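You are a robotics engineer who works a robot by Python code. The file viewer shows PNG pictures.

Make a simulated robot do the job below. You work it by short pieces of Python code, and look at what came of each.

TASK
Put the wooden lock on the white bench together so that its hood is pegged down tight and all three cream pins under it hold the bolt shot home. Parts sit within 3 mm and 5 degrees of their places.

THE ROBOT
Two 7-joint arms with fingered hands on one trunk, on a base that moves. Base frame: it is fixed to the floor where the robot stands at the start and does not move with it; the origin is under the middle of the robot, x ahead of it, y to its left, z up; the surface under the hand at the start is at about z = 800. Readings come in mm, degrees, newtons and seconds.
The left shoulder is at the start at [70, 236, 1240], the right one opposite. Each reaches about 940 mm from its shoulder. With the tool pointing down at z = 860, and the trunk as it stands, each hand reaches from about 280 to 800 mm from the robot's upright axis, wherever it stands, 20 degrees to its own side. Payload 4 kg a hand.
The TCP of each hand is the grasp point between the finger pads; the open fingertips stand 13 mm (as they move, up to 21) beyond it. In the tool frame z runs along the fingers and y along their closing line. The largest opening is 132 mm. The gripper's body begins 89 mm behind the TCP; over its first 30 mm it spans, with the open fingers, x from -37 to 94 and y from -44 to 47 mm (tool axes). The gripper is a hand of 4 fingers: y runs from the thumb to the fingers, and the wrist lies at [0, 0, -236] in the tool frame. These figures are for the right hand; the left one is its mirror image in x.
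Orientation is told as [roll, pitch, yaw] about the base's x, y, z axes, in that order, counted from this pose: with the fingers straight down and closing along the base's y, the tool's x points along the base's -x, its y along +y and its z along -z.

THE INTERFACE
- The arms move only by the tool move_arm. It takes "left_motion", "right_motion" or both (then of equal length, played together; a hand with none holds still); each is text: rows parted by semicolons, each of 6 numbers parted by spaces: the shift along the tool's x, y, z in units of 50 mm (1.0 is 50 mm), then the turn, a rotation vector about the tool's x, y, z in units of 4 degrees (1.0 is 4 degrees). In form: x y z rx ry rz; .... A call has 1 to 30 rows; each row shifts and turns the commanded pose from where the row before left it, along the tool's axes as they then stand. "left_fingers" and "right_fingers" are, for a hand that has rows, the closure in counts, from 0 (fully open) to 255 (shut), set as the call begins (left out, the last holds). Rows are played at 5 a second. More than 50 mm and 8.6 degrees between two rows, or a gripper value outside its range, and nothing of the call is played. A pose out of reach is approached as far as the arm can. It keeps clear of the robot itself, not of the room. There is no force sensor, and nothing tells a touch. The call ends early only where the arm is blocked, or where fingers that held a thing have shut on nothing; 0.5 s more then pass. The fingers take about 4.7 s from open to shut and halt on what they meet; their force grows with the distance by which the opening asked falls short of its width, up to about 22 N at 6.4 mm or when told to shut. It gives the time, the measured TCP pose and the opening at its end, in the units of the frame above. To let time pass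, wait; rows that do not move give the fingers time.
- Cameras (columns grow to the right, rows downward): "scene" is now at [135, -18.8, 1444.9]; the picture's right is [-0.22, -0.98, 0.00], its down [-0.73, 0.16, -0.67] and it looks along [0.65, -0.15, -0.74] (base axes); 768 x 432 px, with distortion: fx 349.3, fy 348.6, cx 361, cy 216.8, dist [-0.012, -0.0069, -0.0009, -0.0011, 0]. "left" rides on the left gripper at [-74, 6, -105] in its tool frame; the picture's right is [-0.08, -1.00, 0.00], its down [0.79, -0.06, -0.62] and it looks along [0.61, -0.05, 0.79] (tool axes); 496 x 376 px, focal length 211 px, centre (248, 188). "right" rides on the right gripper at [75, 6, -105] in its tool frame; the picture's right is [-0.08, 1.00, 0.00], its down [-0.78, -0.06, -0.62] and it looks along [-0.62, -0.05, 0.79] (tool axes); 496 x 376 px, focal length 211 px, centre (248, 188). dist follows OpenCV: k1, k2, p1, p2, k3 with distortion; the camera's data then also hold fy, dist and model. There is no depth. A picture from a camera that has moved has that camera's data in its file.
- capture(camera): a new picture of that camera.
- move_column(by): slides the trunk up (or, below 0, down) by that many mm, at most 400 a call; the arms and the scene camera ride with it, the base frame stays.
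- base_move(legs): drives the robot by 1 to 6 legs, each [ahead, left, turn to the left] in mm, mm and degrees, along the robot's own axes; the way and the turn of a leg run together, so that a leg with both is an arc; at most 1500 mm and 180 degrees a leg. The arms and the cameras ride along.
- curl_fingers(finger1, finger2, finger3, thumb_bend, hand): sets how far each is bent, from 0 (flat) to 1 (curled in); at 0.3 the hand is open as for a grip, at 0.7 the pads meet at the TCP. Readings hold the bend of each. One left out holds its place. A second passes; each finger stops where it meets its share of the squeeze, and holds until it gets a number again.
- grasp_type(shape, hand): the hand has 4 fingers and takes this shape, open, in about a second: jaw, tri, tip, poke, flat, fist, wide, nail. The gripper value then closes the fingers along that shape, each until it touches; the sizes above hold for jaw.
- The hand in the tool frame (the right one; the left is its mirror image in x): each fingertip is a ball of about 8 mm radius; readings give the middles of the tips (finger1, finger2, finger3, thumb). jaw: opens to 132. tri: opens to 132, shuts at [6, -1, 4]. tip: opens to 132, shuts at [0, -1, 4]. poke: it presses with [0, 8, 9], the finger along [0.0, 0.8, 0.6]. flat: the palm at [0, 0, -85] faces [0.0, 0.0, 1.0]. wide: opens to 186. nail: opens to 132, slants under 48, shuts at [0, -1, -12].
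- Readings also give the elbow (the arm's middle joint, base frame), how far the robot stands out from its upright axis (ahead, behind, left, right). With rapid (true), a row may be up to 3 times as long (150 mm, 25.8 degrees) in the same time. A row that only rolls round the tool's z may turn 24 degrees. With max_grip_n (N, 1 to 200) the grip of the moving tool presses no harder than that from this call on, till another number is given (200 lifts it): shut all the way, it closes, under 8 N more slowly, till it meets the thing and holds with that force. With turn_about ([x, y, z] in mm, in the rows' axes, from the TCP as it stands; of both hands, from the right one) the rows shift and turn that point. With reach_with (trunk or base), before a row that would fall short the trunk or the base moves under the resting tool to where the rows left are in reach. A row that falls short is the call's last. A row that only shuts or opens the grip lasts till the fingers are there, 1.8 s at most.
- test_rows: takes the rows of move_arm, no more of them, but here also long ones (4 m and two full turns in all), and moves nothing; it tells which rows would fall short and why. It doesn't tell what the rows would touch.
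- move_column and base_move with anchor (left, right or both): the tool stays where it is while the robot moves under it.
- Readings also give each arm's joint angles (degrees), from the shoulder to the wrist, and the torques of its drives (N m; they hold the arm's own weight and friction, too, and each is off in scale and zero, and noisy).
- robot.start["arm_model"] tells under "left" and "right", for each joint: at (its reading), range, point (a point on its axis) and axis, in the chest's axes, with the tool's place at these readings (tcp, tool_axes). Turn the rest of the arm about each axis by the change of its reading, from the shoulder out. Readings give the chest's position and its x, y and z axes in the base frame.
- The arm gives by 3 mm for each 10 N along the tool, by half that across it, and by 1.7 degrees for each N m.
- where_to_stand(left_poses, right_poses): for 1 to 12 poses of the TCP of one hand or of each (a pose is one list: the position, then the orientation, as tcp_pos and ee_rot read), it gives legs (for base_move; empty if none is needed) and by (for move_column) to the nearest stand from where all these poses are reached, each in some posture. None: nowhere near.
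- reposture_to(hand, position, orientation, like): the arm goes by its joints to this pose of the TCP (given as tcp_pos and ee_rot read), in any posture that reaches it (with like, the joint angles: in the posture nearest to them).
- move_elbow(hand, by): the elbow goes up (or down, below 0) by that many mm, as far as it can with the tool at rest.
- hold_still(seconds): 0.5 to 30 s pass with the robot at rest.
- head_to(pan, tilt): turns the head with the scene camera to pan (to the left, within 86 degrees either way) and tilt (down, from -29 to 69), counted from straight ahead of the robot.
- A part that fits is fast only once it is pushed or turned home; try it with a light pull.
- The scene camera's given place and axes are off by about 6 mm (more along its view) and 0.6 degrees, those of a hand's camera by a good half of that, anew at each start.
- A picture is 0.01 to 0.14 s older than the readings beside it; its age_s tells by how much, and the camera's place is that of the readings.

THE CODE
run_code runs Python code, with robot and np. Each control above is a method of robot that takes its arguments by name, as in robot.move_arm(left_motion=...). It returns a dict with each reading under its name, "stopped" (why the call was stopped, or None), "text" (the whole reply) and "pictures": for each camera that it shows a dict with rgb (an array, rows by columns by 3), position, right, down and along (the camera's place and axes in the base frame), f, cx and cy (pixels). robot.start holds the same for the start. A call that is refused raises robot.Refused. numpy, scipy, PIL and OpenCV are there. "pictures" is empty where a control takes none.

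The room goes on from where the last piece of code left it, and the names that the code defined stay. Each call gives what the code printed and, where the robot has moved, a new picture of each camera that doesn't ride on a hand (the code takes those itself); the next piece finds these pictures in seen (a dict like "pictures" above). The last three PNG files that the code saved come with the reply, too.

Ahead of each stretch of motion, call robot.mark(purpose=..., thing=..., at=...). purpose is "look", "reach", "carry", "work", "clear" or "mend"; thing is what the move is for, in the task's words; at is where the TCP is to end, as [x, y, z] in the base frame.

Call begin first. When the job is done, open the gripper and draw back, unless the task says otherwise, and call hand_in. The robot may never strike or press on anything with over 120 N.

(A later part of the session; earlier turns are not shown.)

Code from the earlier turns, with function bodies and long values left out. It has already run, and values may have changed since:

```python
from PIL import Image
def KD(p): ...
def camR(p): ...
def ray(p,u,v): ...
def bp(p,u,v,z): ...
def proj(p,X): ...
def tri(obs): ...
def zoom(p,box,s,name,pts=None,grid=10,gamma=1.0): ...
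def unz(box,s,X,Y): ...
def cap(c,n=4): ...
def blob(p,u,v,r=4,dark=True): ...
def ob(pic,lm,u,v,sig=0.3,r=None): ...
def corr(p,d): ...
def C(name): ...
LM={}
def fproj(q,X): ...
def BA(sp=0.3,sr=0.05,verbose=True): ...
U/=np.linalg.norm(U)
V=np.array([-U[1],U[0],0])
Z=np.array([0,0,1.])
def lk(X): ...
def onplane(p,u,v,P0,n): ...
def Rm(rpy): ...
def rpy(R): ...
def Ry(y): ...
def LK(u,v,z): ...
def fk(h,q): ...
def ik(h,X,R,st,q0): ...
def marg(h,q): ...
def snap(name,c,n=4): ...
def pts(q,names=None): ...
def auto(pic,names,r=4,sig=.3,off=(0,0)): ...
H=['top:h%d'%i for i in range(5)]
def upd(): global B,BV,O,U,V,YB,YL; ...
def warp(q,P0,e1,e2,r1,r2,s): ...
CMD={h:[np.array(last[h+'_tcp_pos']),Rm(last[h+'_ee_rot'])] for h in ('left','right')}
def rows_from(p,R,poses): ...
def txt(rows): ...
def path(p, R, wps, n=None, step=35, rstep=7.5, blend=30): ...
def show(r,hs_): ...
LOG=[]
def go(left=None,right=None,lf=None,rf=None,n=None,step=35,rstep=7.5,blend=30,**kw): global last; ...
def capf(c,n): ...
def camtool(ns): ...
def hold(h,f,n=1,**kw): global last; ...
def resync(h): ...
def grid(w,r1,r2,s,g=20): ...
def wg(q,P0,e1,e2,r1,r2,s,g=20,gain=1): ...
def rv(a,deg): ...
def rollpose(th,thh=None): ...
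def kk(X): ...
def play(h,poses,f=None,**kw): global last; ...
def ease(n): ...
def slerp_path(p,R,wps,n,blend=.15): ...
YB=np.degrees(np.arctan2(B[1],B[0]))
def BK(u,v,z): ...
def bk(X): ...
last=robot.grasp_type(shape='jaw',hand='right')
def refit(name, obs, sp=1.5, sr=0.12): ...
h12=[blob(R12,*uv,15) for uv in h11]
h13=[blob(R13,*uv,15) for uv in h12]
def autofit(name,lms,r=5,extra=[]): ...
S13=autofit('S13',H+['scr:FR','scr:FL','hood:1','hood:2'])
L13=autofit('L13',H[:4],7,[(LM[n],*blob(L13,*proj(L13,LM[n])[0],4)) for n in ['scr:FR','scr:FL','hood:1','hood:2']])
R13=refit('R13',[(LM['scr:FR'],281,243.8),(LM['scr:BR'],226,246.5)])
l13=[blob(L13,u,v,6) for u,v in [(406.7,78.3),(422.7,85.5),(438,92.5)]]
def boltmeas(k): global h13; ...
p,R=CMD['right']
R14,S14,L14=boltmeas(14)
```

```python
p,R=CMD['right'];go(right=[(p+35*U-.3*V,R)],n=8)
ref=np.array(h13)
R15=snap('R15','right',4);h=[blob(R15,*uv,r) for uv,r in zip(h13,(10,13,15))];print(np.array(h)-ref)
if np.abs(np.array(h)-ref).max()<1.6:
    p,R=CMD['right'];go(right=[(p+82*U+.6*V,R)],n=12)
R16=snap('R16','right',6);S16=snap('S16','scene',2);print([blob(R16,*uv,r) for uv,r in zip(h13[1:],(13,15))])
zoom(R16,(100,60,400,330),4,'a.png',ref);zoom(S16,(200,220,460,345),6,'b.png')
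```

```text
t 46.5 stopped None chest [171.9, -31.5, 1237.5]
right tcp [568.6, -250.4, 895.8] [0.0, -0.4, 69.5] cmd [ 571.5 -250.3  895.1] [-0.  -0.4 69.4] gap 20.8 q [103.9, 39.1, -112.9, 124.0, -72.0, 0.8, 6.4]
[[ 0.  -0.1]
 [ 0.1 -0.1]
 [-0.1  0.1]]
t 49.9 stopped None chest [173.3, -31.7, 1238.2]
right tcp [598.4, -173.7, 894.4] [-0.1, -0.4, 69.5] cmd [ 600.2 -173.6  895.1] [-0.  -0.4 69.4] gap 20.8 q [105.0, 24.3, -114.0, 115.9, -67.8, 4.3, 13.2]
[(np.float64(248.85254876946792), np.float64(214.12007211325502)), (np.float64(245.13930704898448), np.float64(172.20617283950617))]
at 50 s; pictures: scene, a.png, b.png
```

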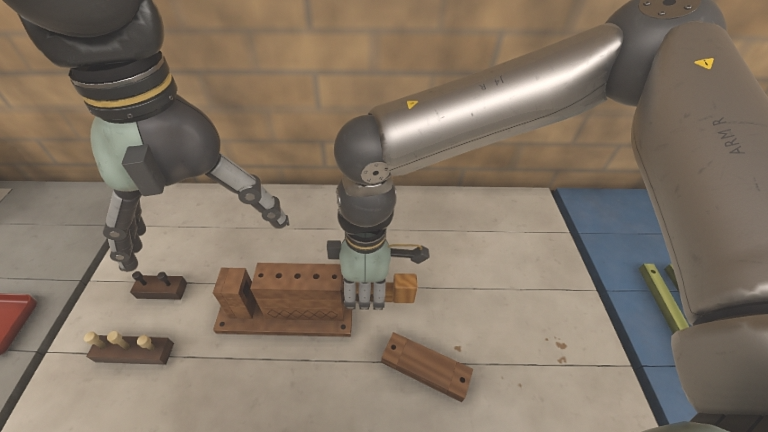

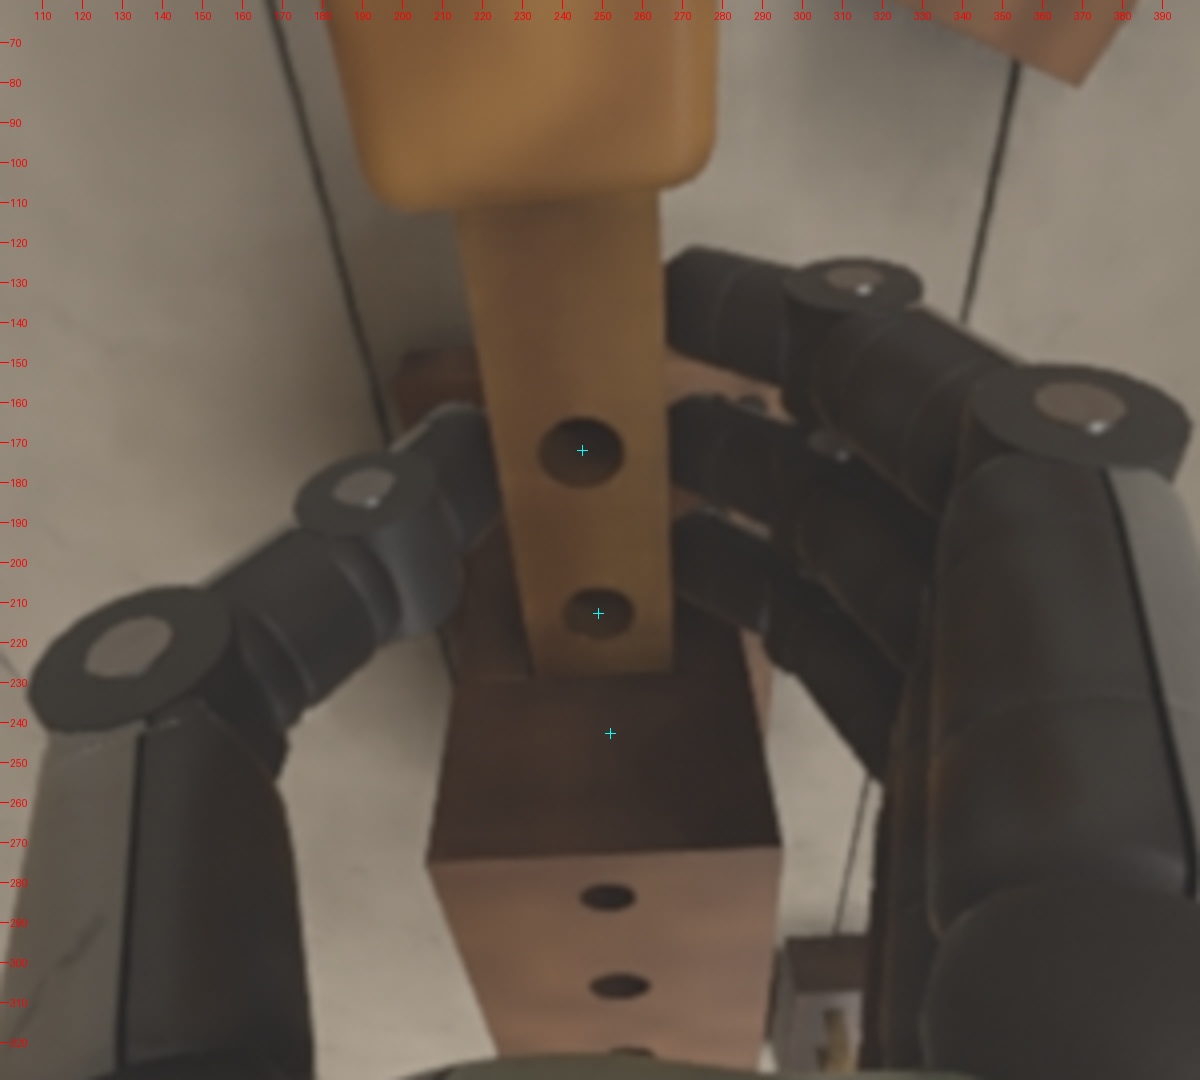

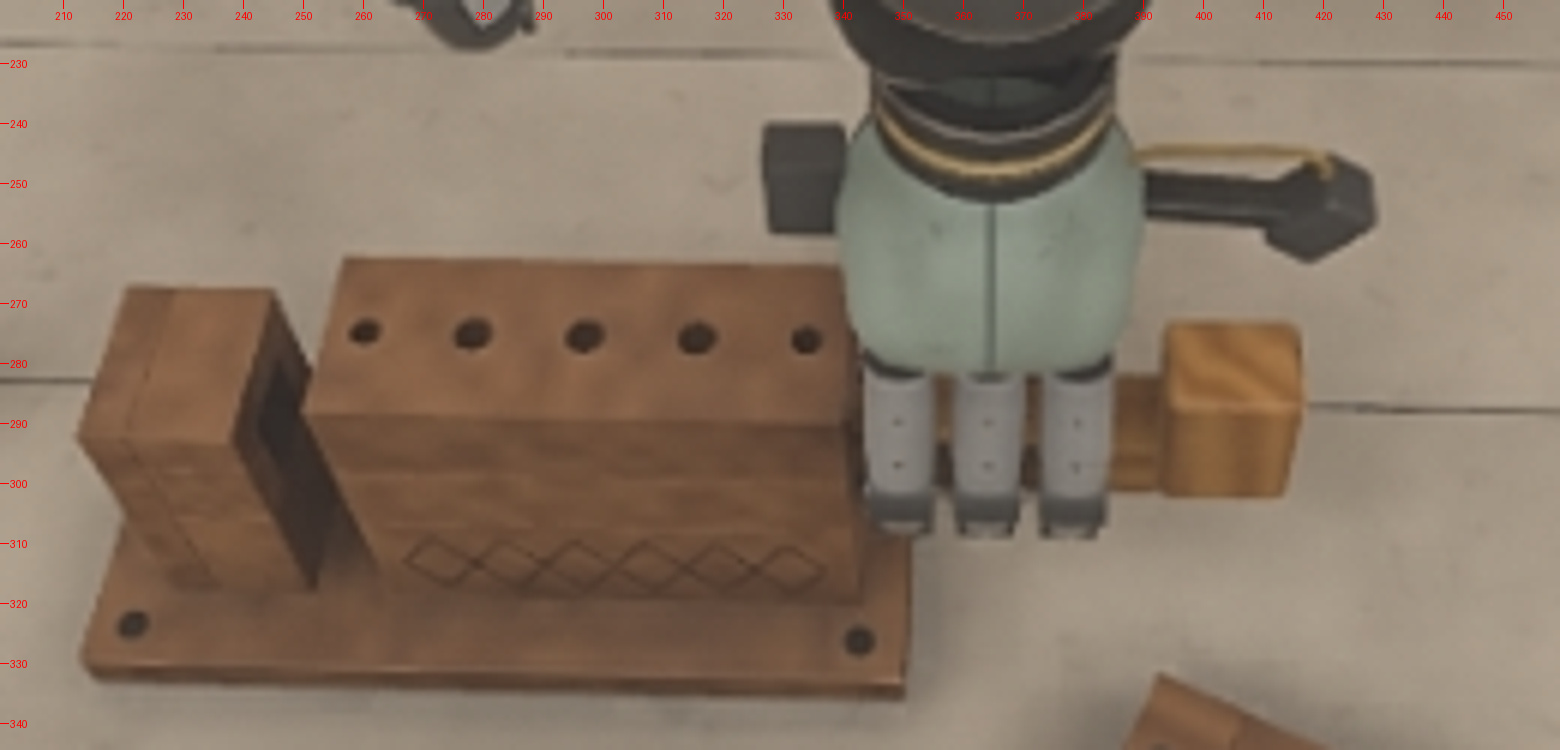

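```python
ob('R16','top:h0',251.5,283.8,r=9);ob('R16','top:h1',254.3,306.2,r=9);ob('R16','top:BR',206,275,.6);ob('R16','scr:FR',287.3,160.5,.8)
ob('R16','top:FR',295,271,.6);ob('S16','top:FR',339.7,290.3,.6);ob('L1','top:FR',346,71.8,.7);ob('R1','top:FR',443,26,.7)
auto('S16',H+['scr:FR','scr:FL','hood:1','hood:2'],5)
BA(.9,.1,False);upd();R16=C('R16');S16=C('S16')
print([lk(bp(R16,*uv,901.3)) for uv in [(249,213),(245.1,172.2),(236,109.3)]],'cam',lk(R16['position']),'cmd',lk(CMD['right'][0]))
print([lk(bp(S16,*uv,926)) for uv in [(393.3,280),(416,280)]],lk(bp(S16,413.3,302,871.5)),lk(bp(S16,392.7,302,871.5)))
robot.mark(purpose='work',thing='bolt',at=[float(v) for v in LK(-144,-8,893)])
hold('right',172)
p,R=CMD['right'];go(right=[(p-130*U-2*Z,R)],step=25)
p,R=CMD['right'];go(right=[(p-7*V,R)],rf=245,n=5)
R17=snap('R17','right',4);S17=snap('S17','scene',2);print(last['right_fingertips'])
zoom(R17,(100,60,400,330),4,'a.png');zoom(S17,(300,220,520,345),6,'b.png')
```

```text
scene [-0.7  -3.73 -0.9  -0.58 -0.24  0.21] +- [1.64 1.9  1.96 0.14 0.13 0.13]
right [ 1.92  1.28  0.91  0.27 -0.21  0.51] +- [0.66 1.24 1.48 0.11 0.11 0.13]
left [-1.14  0.24  5.15 -0.19  0.32 -0.13] +- [1.18 1.39 1.86 0.14 0.14 0.13]
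R16 rms 0.56 [ 0.21  1.11  0.28 -0.05 -0.01 -0.  ] [('scr:FR', array([-0.58,  1.62]))]
O [638.5 -65.8 935.2] YL 69.07 YB 161.67 [array([-62.8,  -0. ]), array([-31.9,   0. ]), array([-0.1, -0.1]), array([32.,  0.]), array([62.8, -0. ])]
[array([-88.8,   0.6, 901.3]), array([-121. ,    0.7,  901.3]), array([-155.8,   -0.5,  901.3])] cam [-186.8    7.1  999. ] cmd [-114.3   -2.8  895.1]
[array([-164.1,   -0.5,  926. ]), array([-203. ,   -1.2,  926. ])] [-203.4   11.8  871.5] [-166.1   12.5  871.5]
t 51.3 stopped None chest [173.1, -31.7, 1238.2]
right tcp [598.5, -173.8, 894.8] [-0.1, -0.5, 69.5] cmd [ 600.2 -173.6  895.1] [-0.  -0.4 69.4] gap 41.8 q [105.1, 24.3, -114.0, 115.9, -67.9, 4.3, 13.1]
[[23.1, 29.7, 5.5], [-0.2, 29.0, 5.4], [-22.8, 28.7, 6.1], [0.4, -30.9, 3.9]]
t 53.6 stopped None chest [172.8, -31.6, 1241.1]
right tcp [551.3, -296.0, 891.8] [-0.1, -0.5, 69.5] cmd [ 553.8 -295.   893.1] [-0.  -0.4 69.4] gap 42.2 q [108.4, 46.4, -120.0, 127.5, -68.9, -0.1, 1.3]
t 55.7 stopped None chest [172.9, -31.6, 1241.1]
right tcp [558.0, -299.0, 891.9] [-0.1, -0.5, 69.5] cmd [ 560.3 -297.5  893.1] [-0.  -0.4 69.4] gap 6.7 q [108.4, 46.4, -119.9, 126.2, -69.0, 0.4, 0.1]
[[23.2, 11.0, 5.6], [0.4, 9.9, 4.9], [-22.7, 9.7, 5.3], [-0.2, -12.0, 3.6]]
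at 56 s; pictures: scene, a.png, b.png
```

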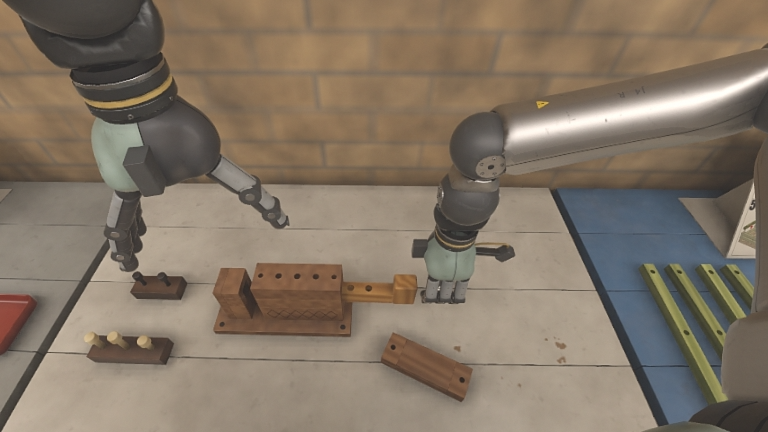

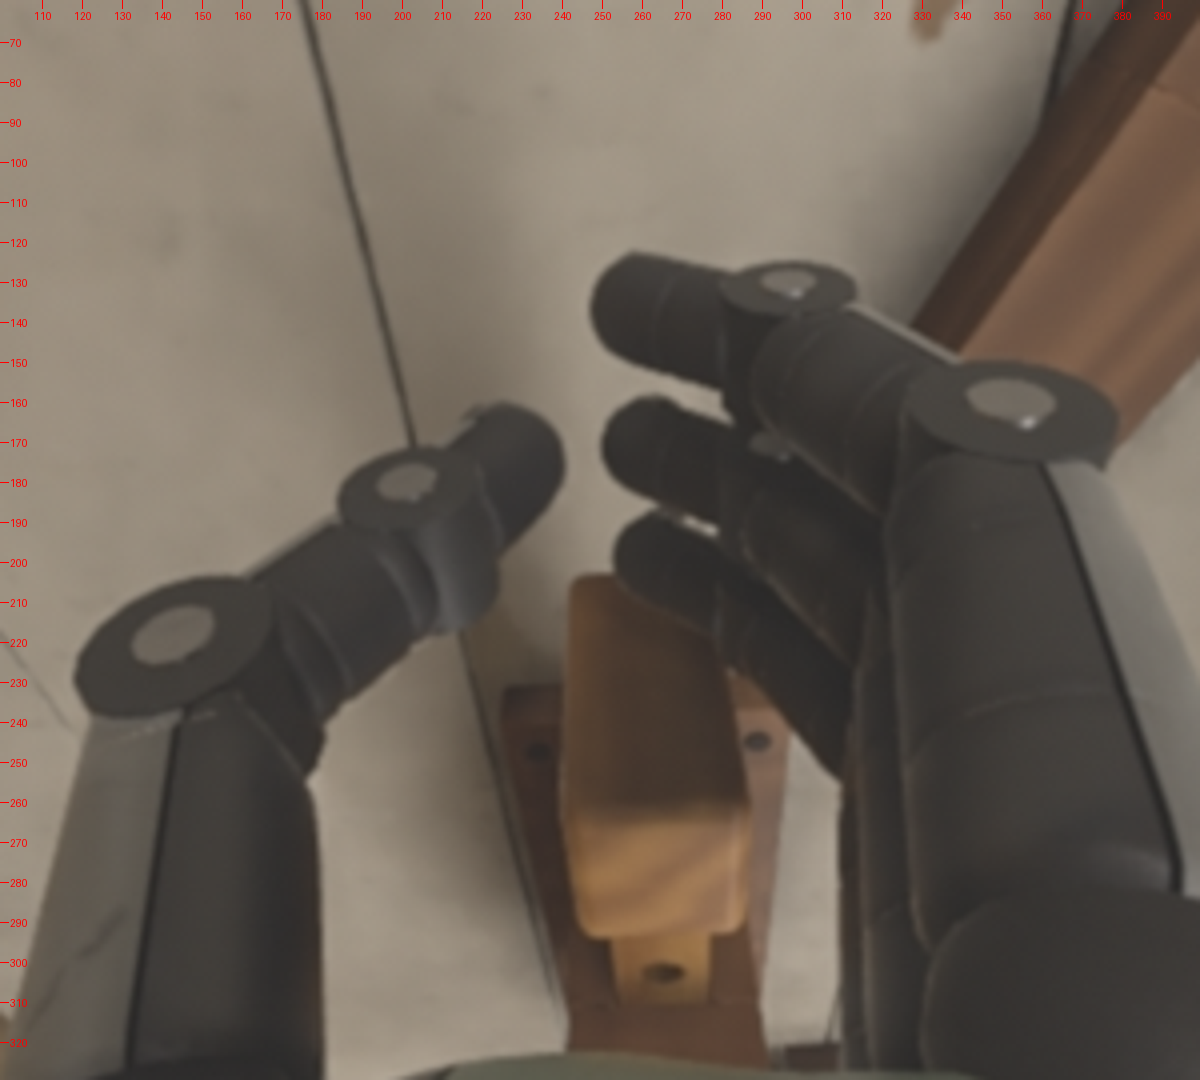

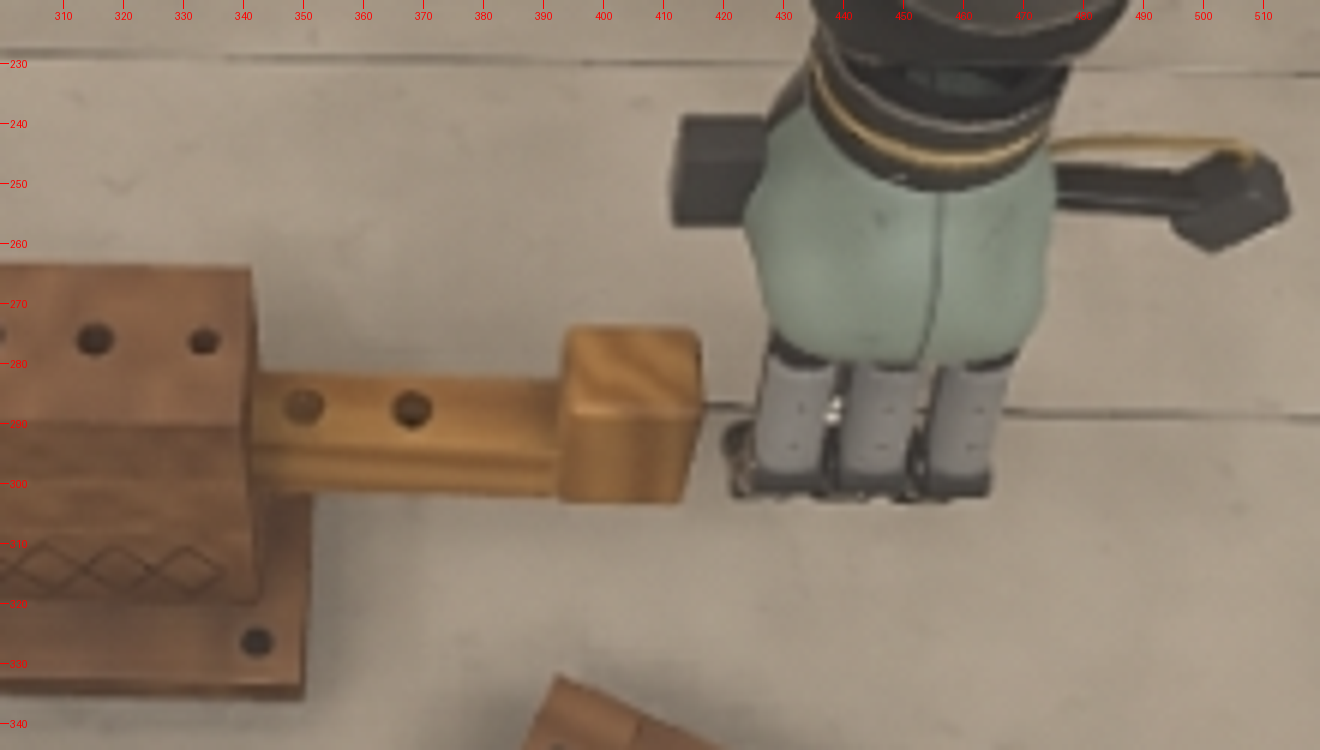

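```python
S17=autofit('S17',H+['scr:FR','scr:FL','hood:1','hood:2'])
print([lk(bp(S17,*blob(S17,*uv,5),901.2)) for uv in [(350,287.3),(368,287.7)]])
p,R=CMD['right'];go(right=[(p+94*U+.5*V,R)],n=13)
R18=snap('R18','right',6);S18=snap('S18','scene',2);S18=autofit('S18',H+['scr:FR','scr:FL','hood:1','hood:2'])
Image.fromarray(np.vstack([wg(S17,LK(-89.3,0,925),-U,V,(-140,140),(-35,50),5,10),wg(S18,LK(0,0,925),-U,V,(-140,140),(-35,50),5,10)])).save('b.png')
zoom(R18,(180,180,330,330),7,'a.png',gamma=.7)
```

```text
S17 refit [0.08, -0.0, -0.23, -0.0, 0.0, 0.03] rms 0.06
[array([-89.2,  -0.2, 901.2]), array([-122.3,    1.2,  901.2])]
t 58.7 stopped None chest [173.2, -31.2, 1240.9]
right tcp [591.6, -210.4, 893.5] [-0.1, -0.4, 69.5] cmd [ 593.4 -209.5  893.1] [-0.  -0.4 69.4] gap 6.8 q [105.3, 30.4, -115.1, 118.7, -68.3, 3.0, 9.6]
S18 refit [-0.0, 0.07, -0.13, -0.01, -0.0, 0.02] rms 0.05
at 59 s; pictures: scene, b.png, a.png
```

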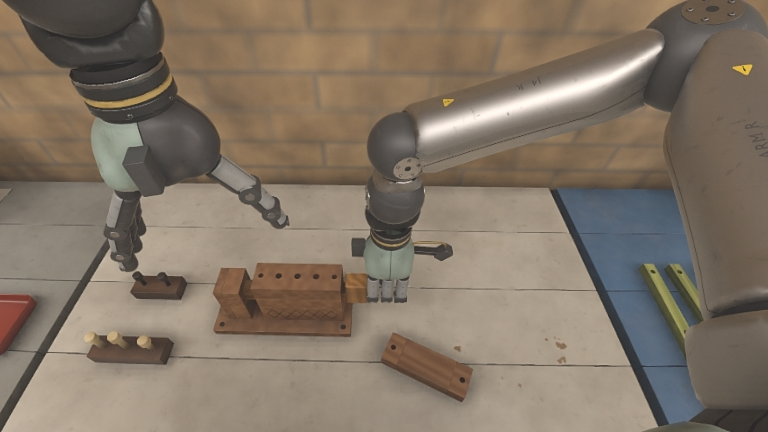

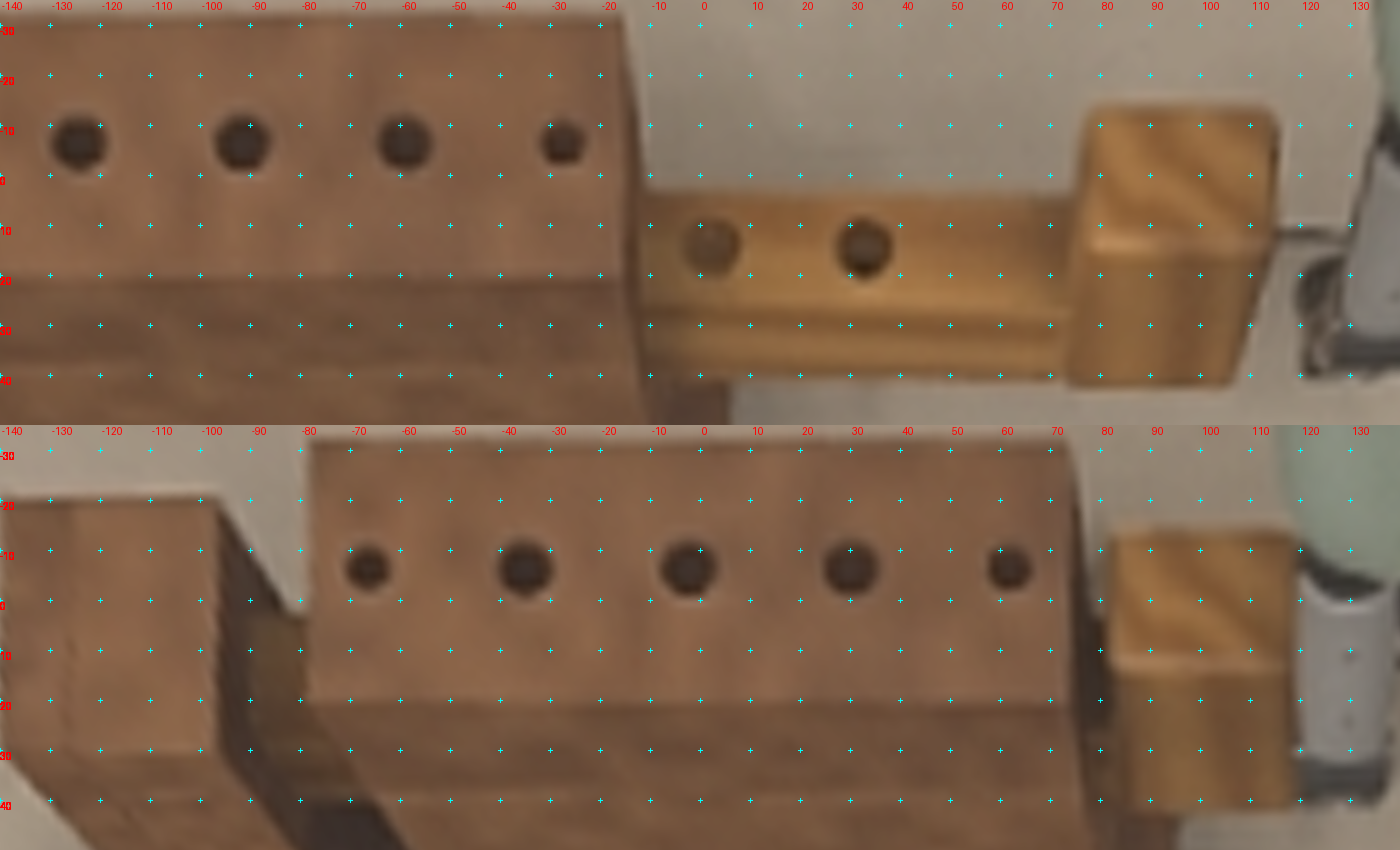

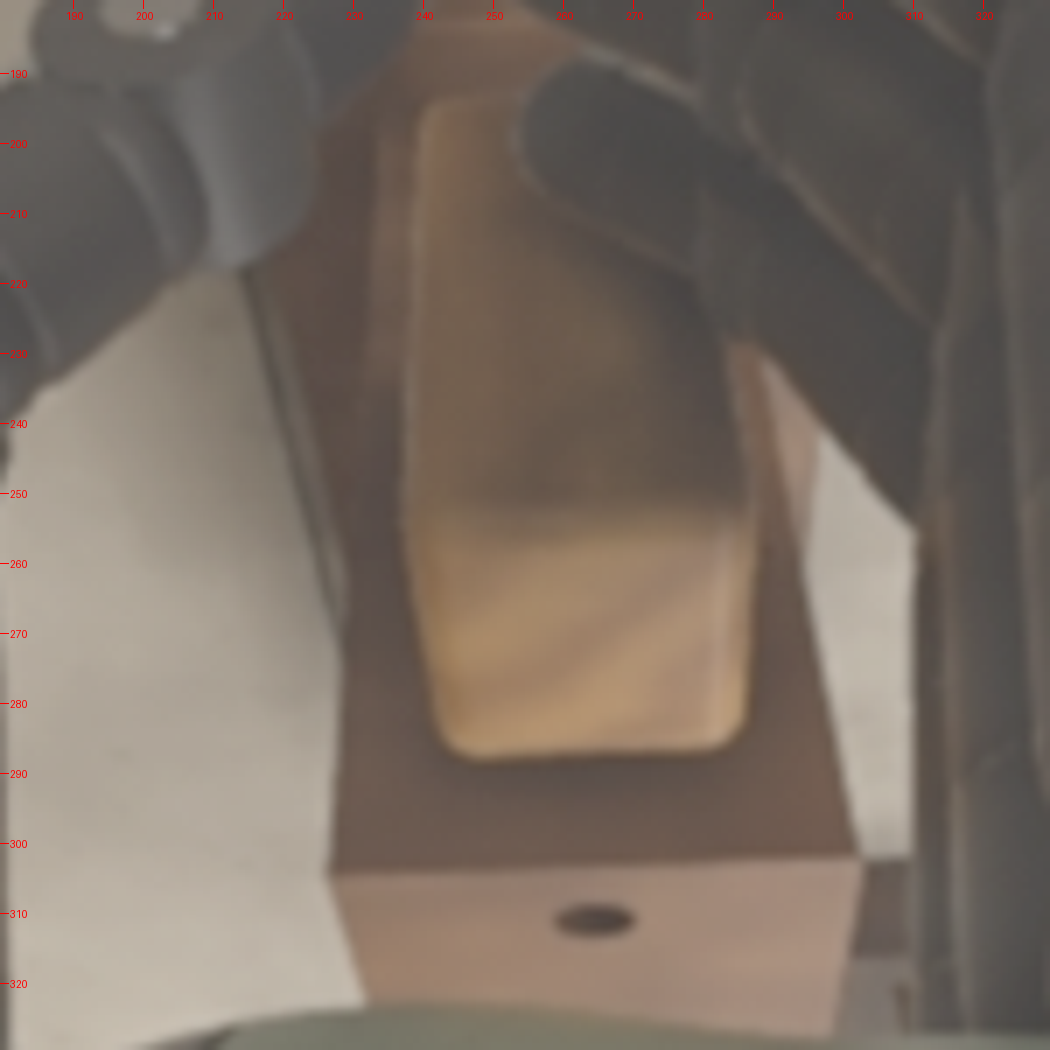

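```python
p,R=CMD['right'];go(right=[(p+8*U,R)],n=4)
R19=snap('R19','right',6);S19=snap('S19','scene',2);S19=autofit('S19',H+['scr:FR','scr:FL','hood:1','hood:2']);L19=snap('L19','left',4)
Image.fromarray(np.vstack([wg(S18,LK(0,0,925),-U,V,(0,140),(-35,45),9,10),wg(S19,LK(0,0,925),-U,V,(0,140),(-35,45),9,10)])).save('b.png')
for q in (R18,R19): print(blob(q,264.5,309.5,8))
print(LOG[-2][1]['right_joint torques'],last['right_joint torques'])
zoom(R19,(180,180,330,330),6,'a.png',gamma=.7)
```

```text
t 60.0 stopped None chest [172.8, -31.7, 1240.9]
right tcp [593.7, -204.0, 892.6] [-0.1, -0.4, 69.5] cmd [ 596.3 -202.   893.1] [-0.  -0.4 69.4] gap 5.8 q [104.9, 29.1, -114.8, 117.6, -68.3, 3.2, 9.8]
S19 refit [0.02, 0.1, -0.14, 0.0, 0.0, 0.03] rms 0.04
(np.float64(264.13825080022593), np.float64(303.8223565645426))
(np.float64(265.1335696425137), np.float64(305.2459722107731))
[17.43, 0.28, 8.75, -0.3, 0.26, -0.14, -0.24] [18.29, -0.28, 9.64, -0.8, 1.04, -0.18, -0.19]
at 60 s; pictures: scene, b.png, a.png
```

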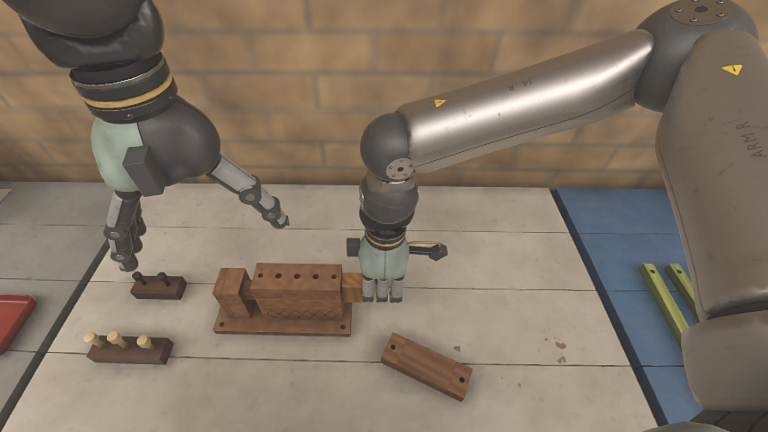

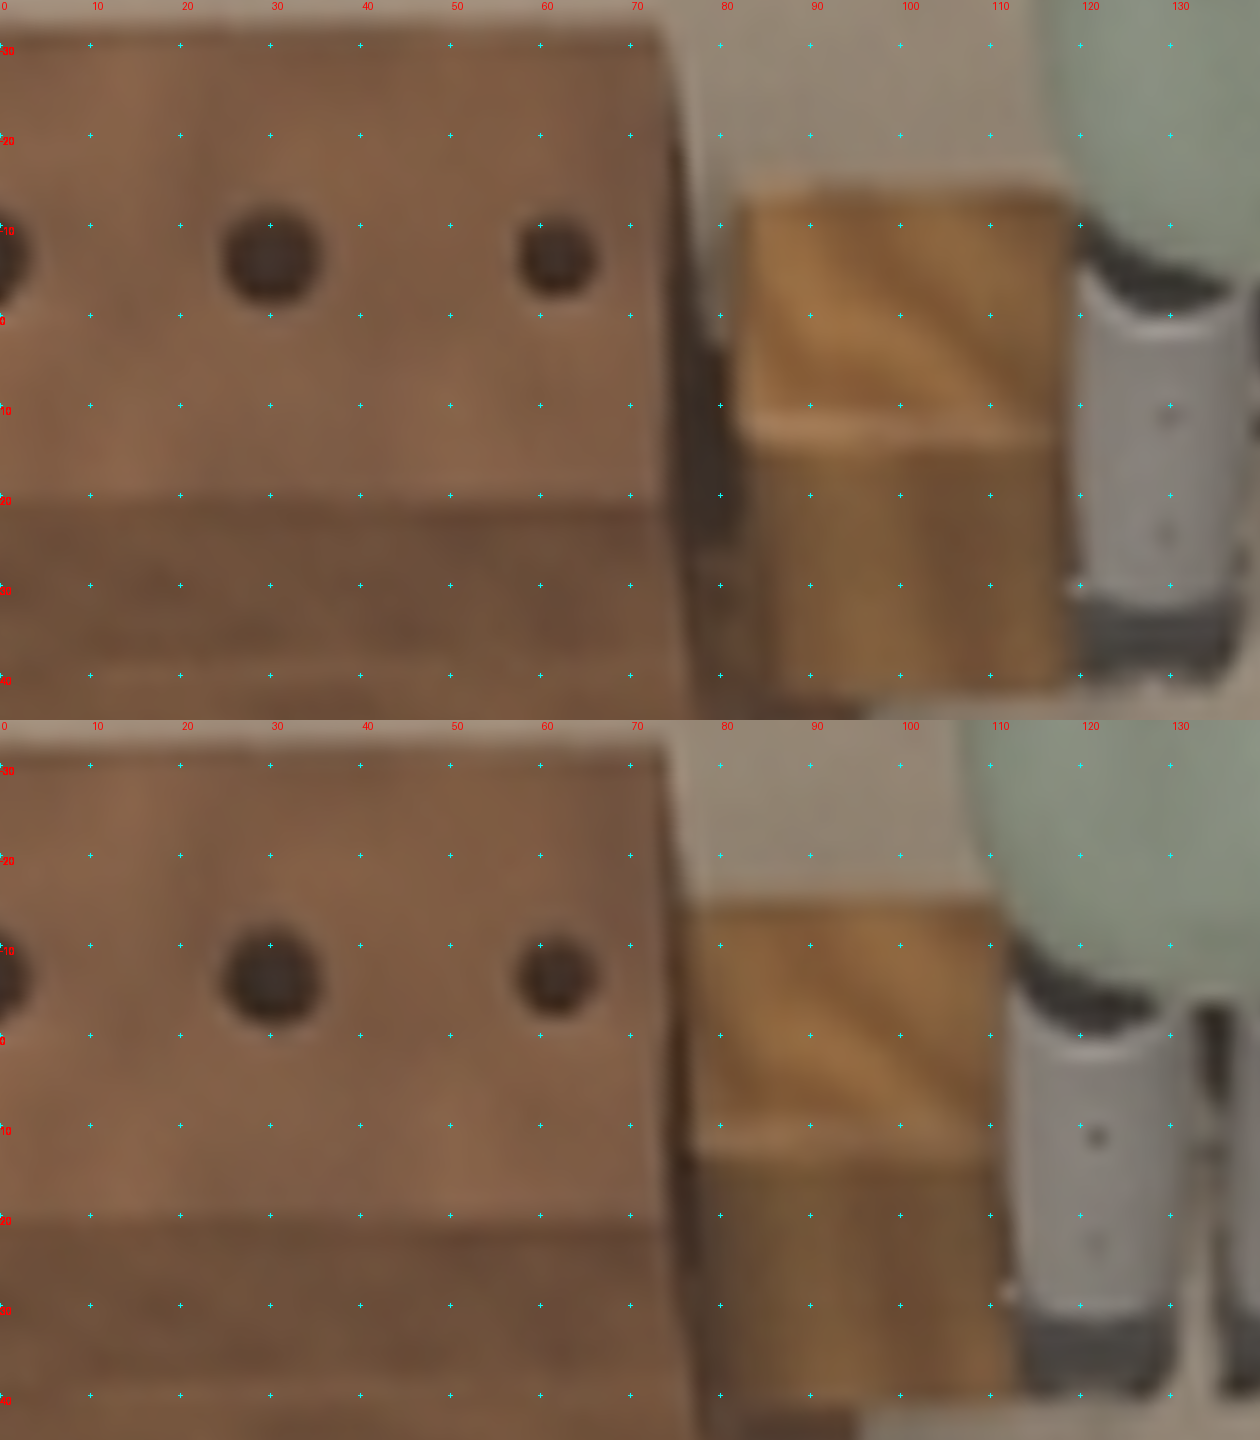

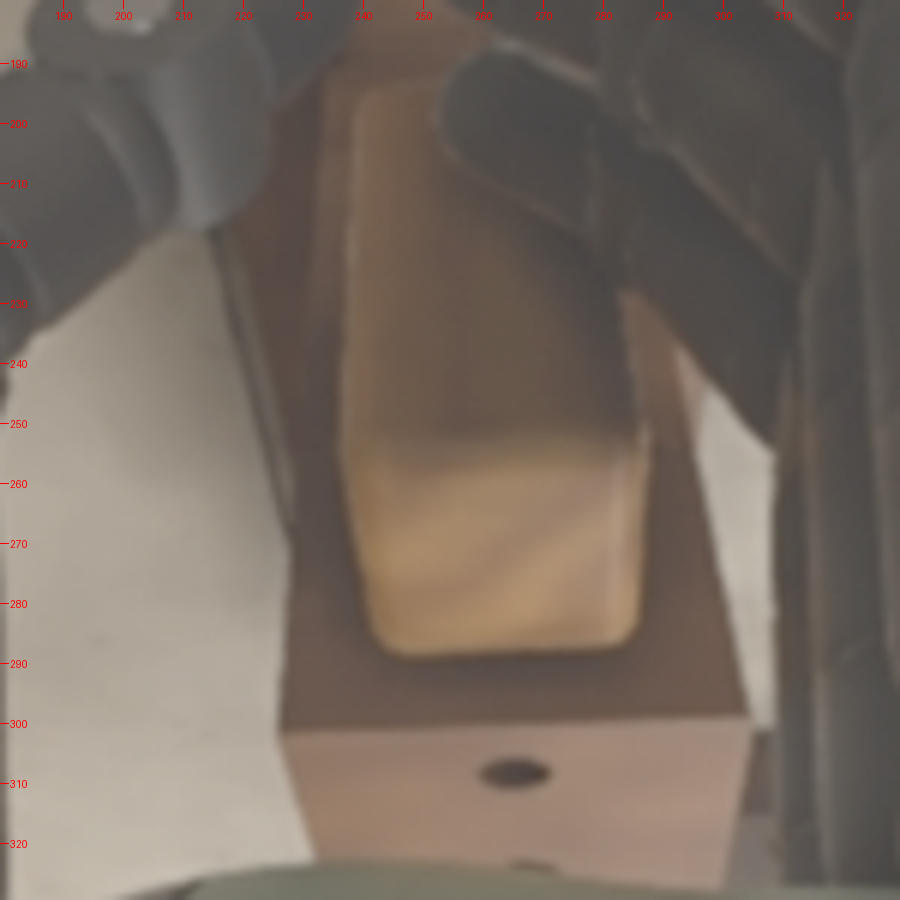

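```python
print([lk(LM[n]) for n in ['pA:t','pB:t','pC:t','g:1','g:2','hood:1','hood:2']])
lp=np.mean([l[1]['left_tcp_pos'] for l in LOG[-6:]],0);lr=np.mean([l[1]['left_ee_rot'] for l in LOG[-6:]],0);print(lp,lr);CMD['left']=[lp,Rm(lr)]
RW=[(LK(-175,0,915),Ry(64)),(LK(-205,75,965),Ry(48))]
LW=[(LM['pB:t']+[-15,-60,150],Ry(45)),(LM['pB:t']+35*Z,Ry(YL))]
t=robot.test_rows(right_motion=txt(rows_from(*CMD['right'],RW)),left_motion=txt(rows_from(*CMD['left'],LW)))['text'];print(t)
if 'short' not in t:
    robot.mark(purpose='reach',thing='long cream pin',at=[float(v) for v in LM['pB:t']-2*Z])
    last=robot.grasp_type(shape='tip',hand='left')
    go(left=LW,right=RW,lf=172,rf=110,step=32)
    L20=snap('L20','left',6);R20=snap('R20','right',6);S20=snap('S20','scene',2);print(last['left_fingertips'])
    def tips(h): return np.array(last[h+'_fingertips'])@Rm(last[h+'_ee_rot']).T+last[h+'_tcp_pos']
    zoom(L20,(0,0,496,376),3,'a.png',np.r_[pts(L20),proj(L20,tips('left'))],grid=20);zoom(R20,(0,0,496,376),3,'b.png',pts(R20),grid=20)
```

```text
[array([265.5,  89.9, 861.7]), array([310.2,  89.8, 875.9]), array([353.1,  91.3, 872.2]), array([283.7, -39.4, 863.2]), array([333.5, -39.3, 863.2]), array([-167.4,   77.3,  827.2]), array([-281.4,  130.7,  827.2])]
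[ 577.1   12.2 1165.1] [ 0.   0.1 -6.9]
every row is in reach
left fingertips at the last pose, as now bent (base frame): [[603.0, 304.0, 906.0], [595.0, 283.0, 906.0], [586.0, 261.0, 906.0], [735.0, 229.0, 907.0]]
right fingertips at the last pose, as now bent (base frame): [[469.0, -241.0, 959.0], [485.0, -225.0, 959.0], [501.0, -208.0, 958.0], [502.0, -240.0, 961.0]]
t 64.6 stopped None chest [171.8, -30.0, 1239.7]
left tcp [663.2, 256.3, 910.8] [-0.1, -0.2, 69.1] cmd [665.4 256.  910.9] [ 0.   0.  69.1] gap 44.2 q [119.4, 59.1, -131.2, 115.9, -69.8, 6.2, -51.3]
right tcp [493.8, -232.2, 964.3] [-0.2, -0.1, 47.9] cmd [ 495.2 -230.5  965. ] [ 0.  0. 48.] gap 73.6 q [117.9, 39.1, -112.5, 141.9, -70.8, 9.5, 45.4]
[[-22.7, 101.3, -10.9], [0.2, 29.3, 5.0], [23.9, 101.3, -11.2], [-0.3, -32.1, 3.3]]
at 65 s; pictures: scene, a.png, b.png
```

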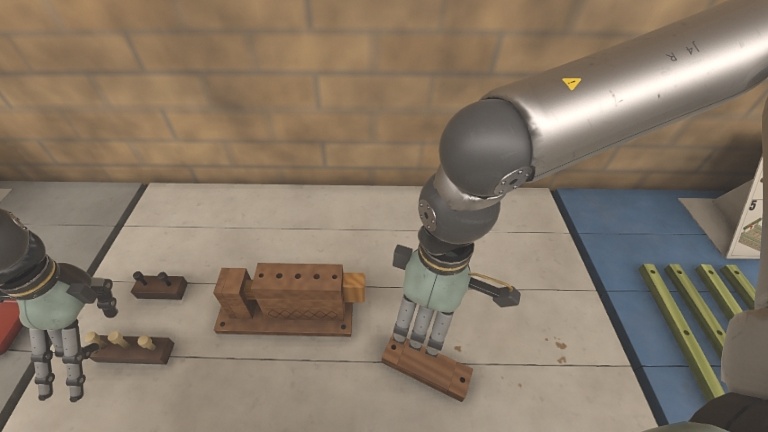

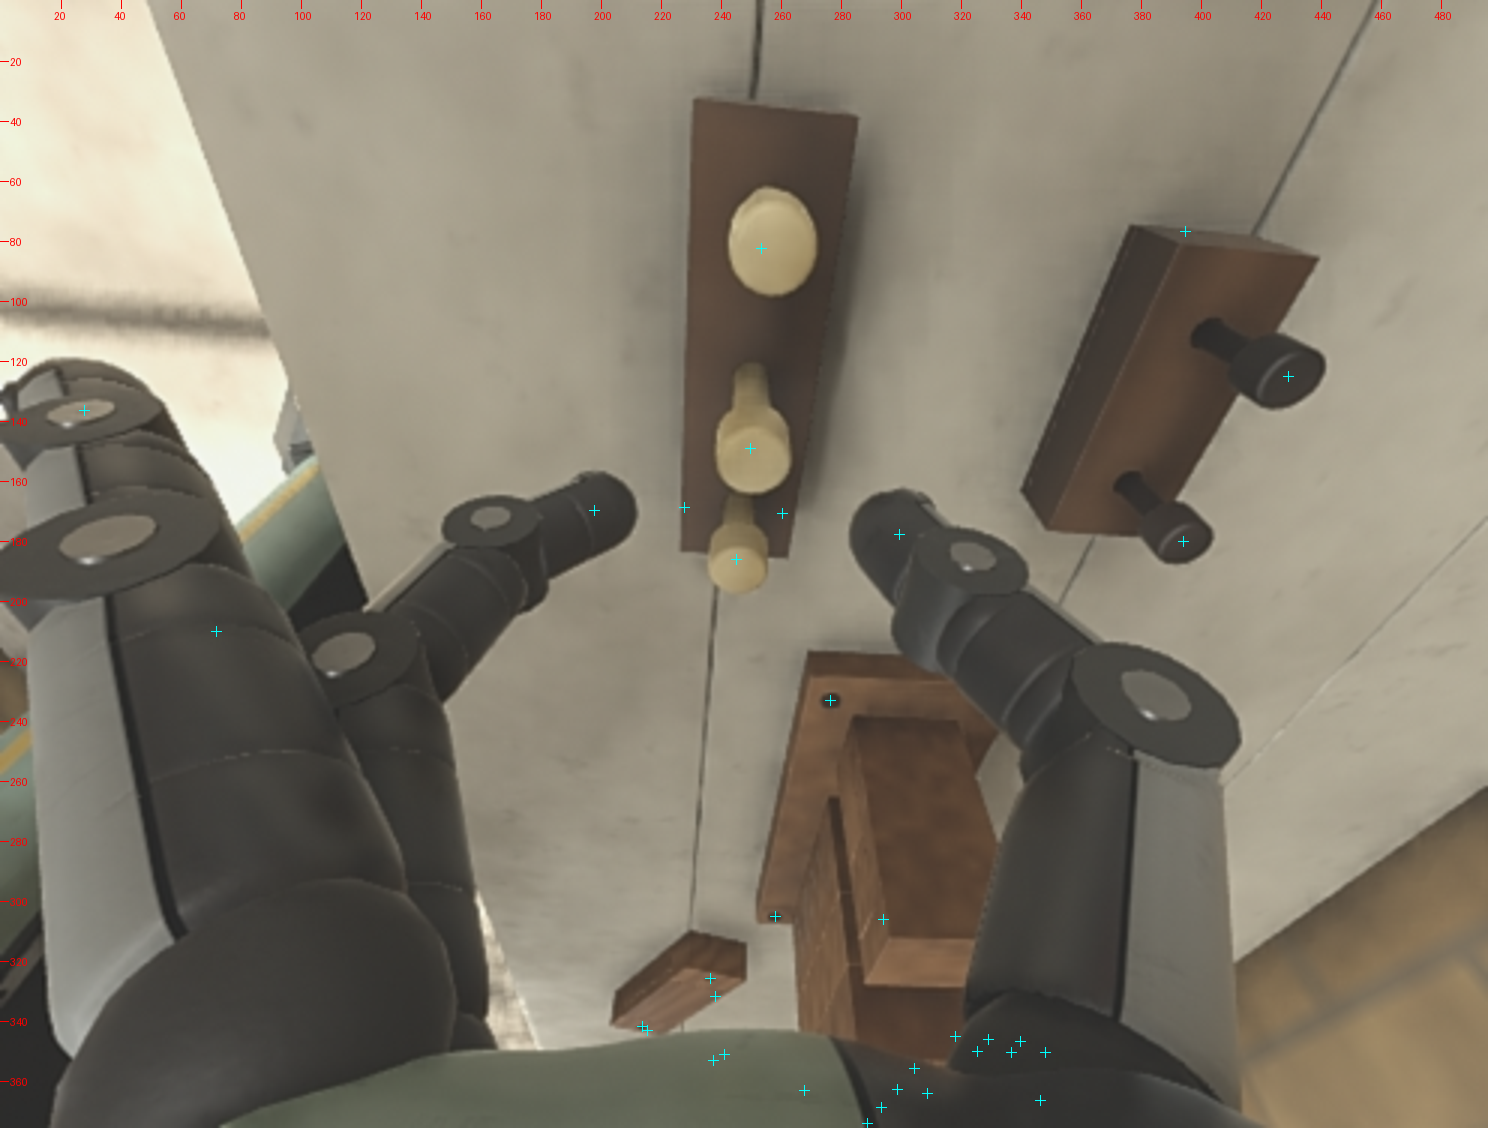

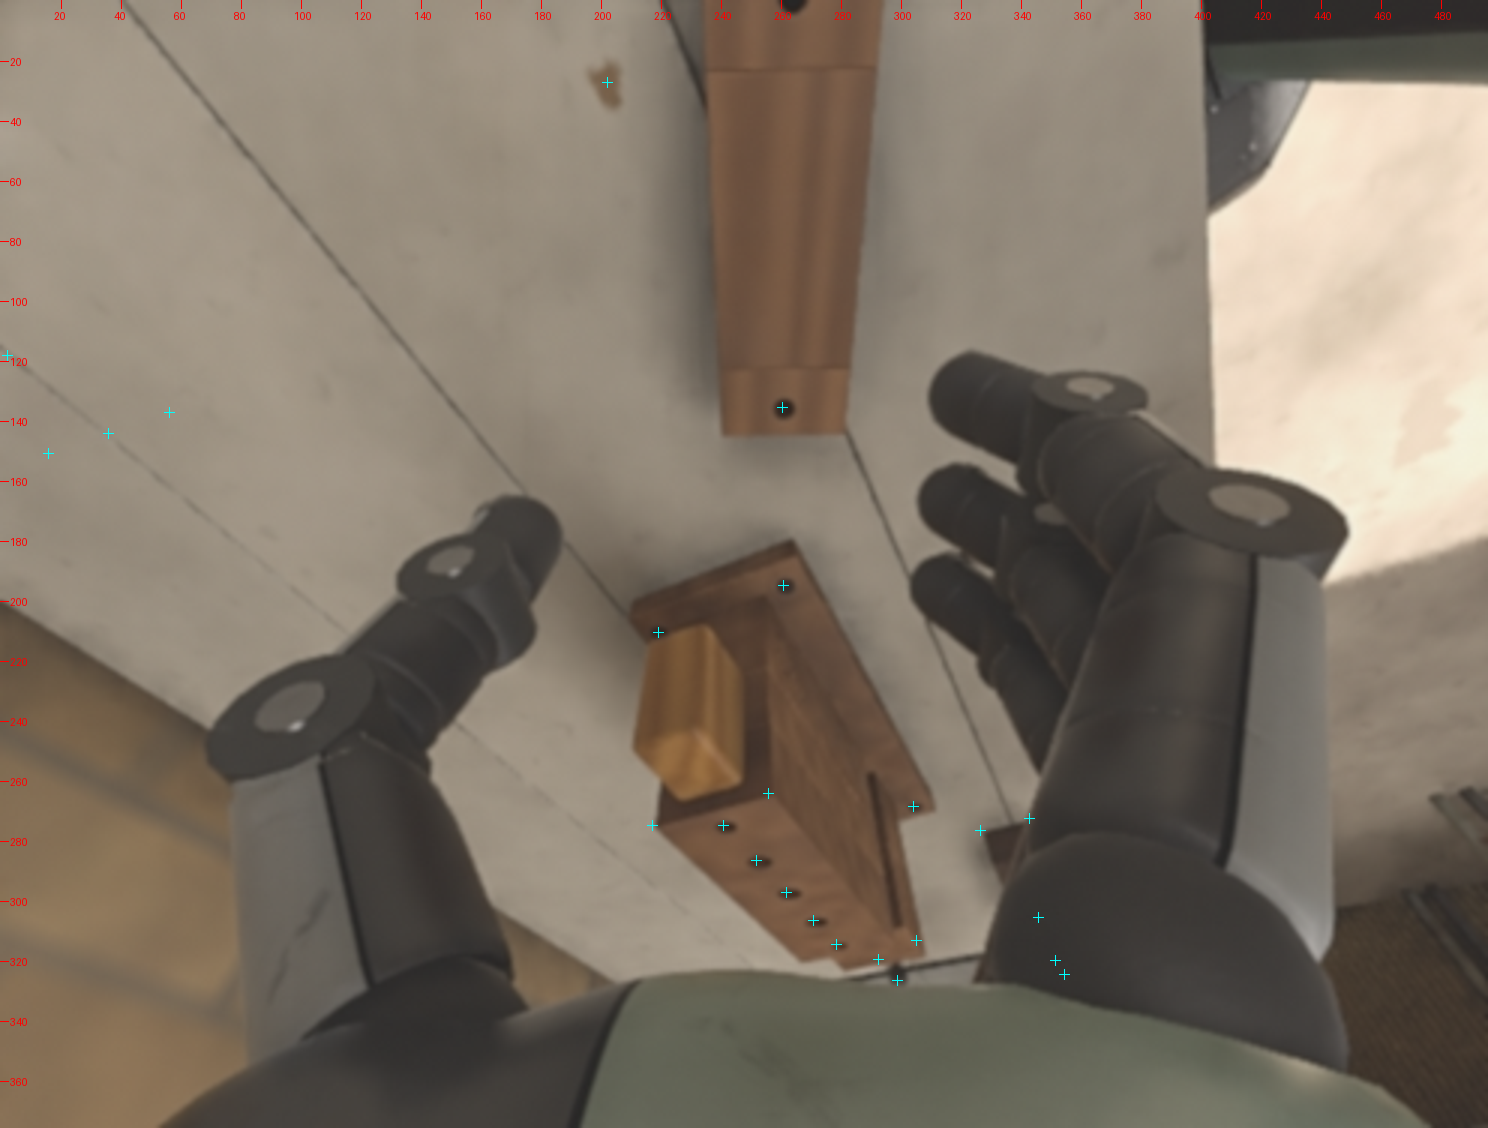

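```python
zoom(L20,(215,50,295,205),8,'a.png');zoom(L20,(335,70,450,195),9,'b.png',gamma=.55)
```

```text
at 65 s; pictures: a.png, b.png
```

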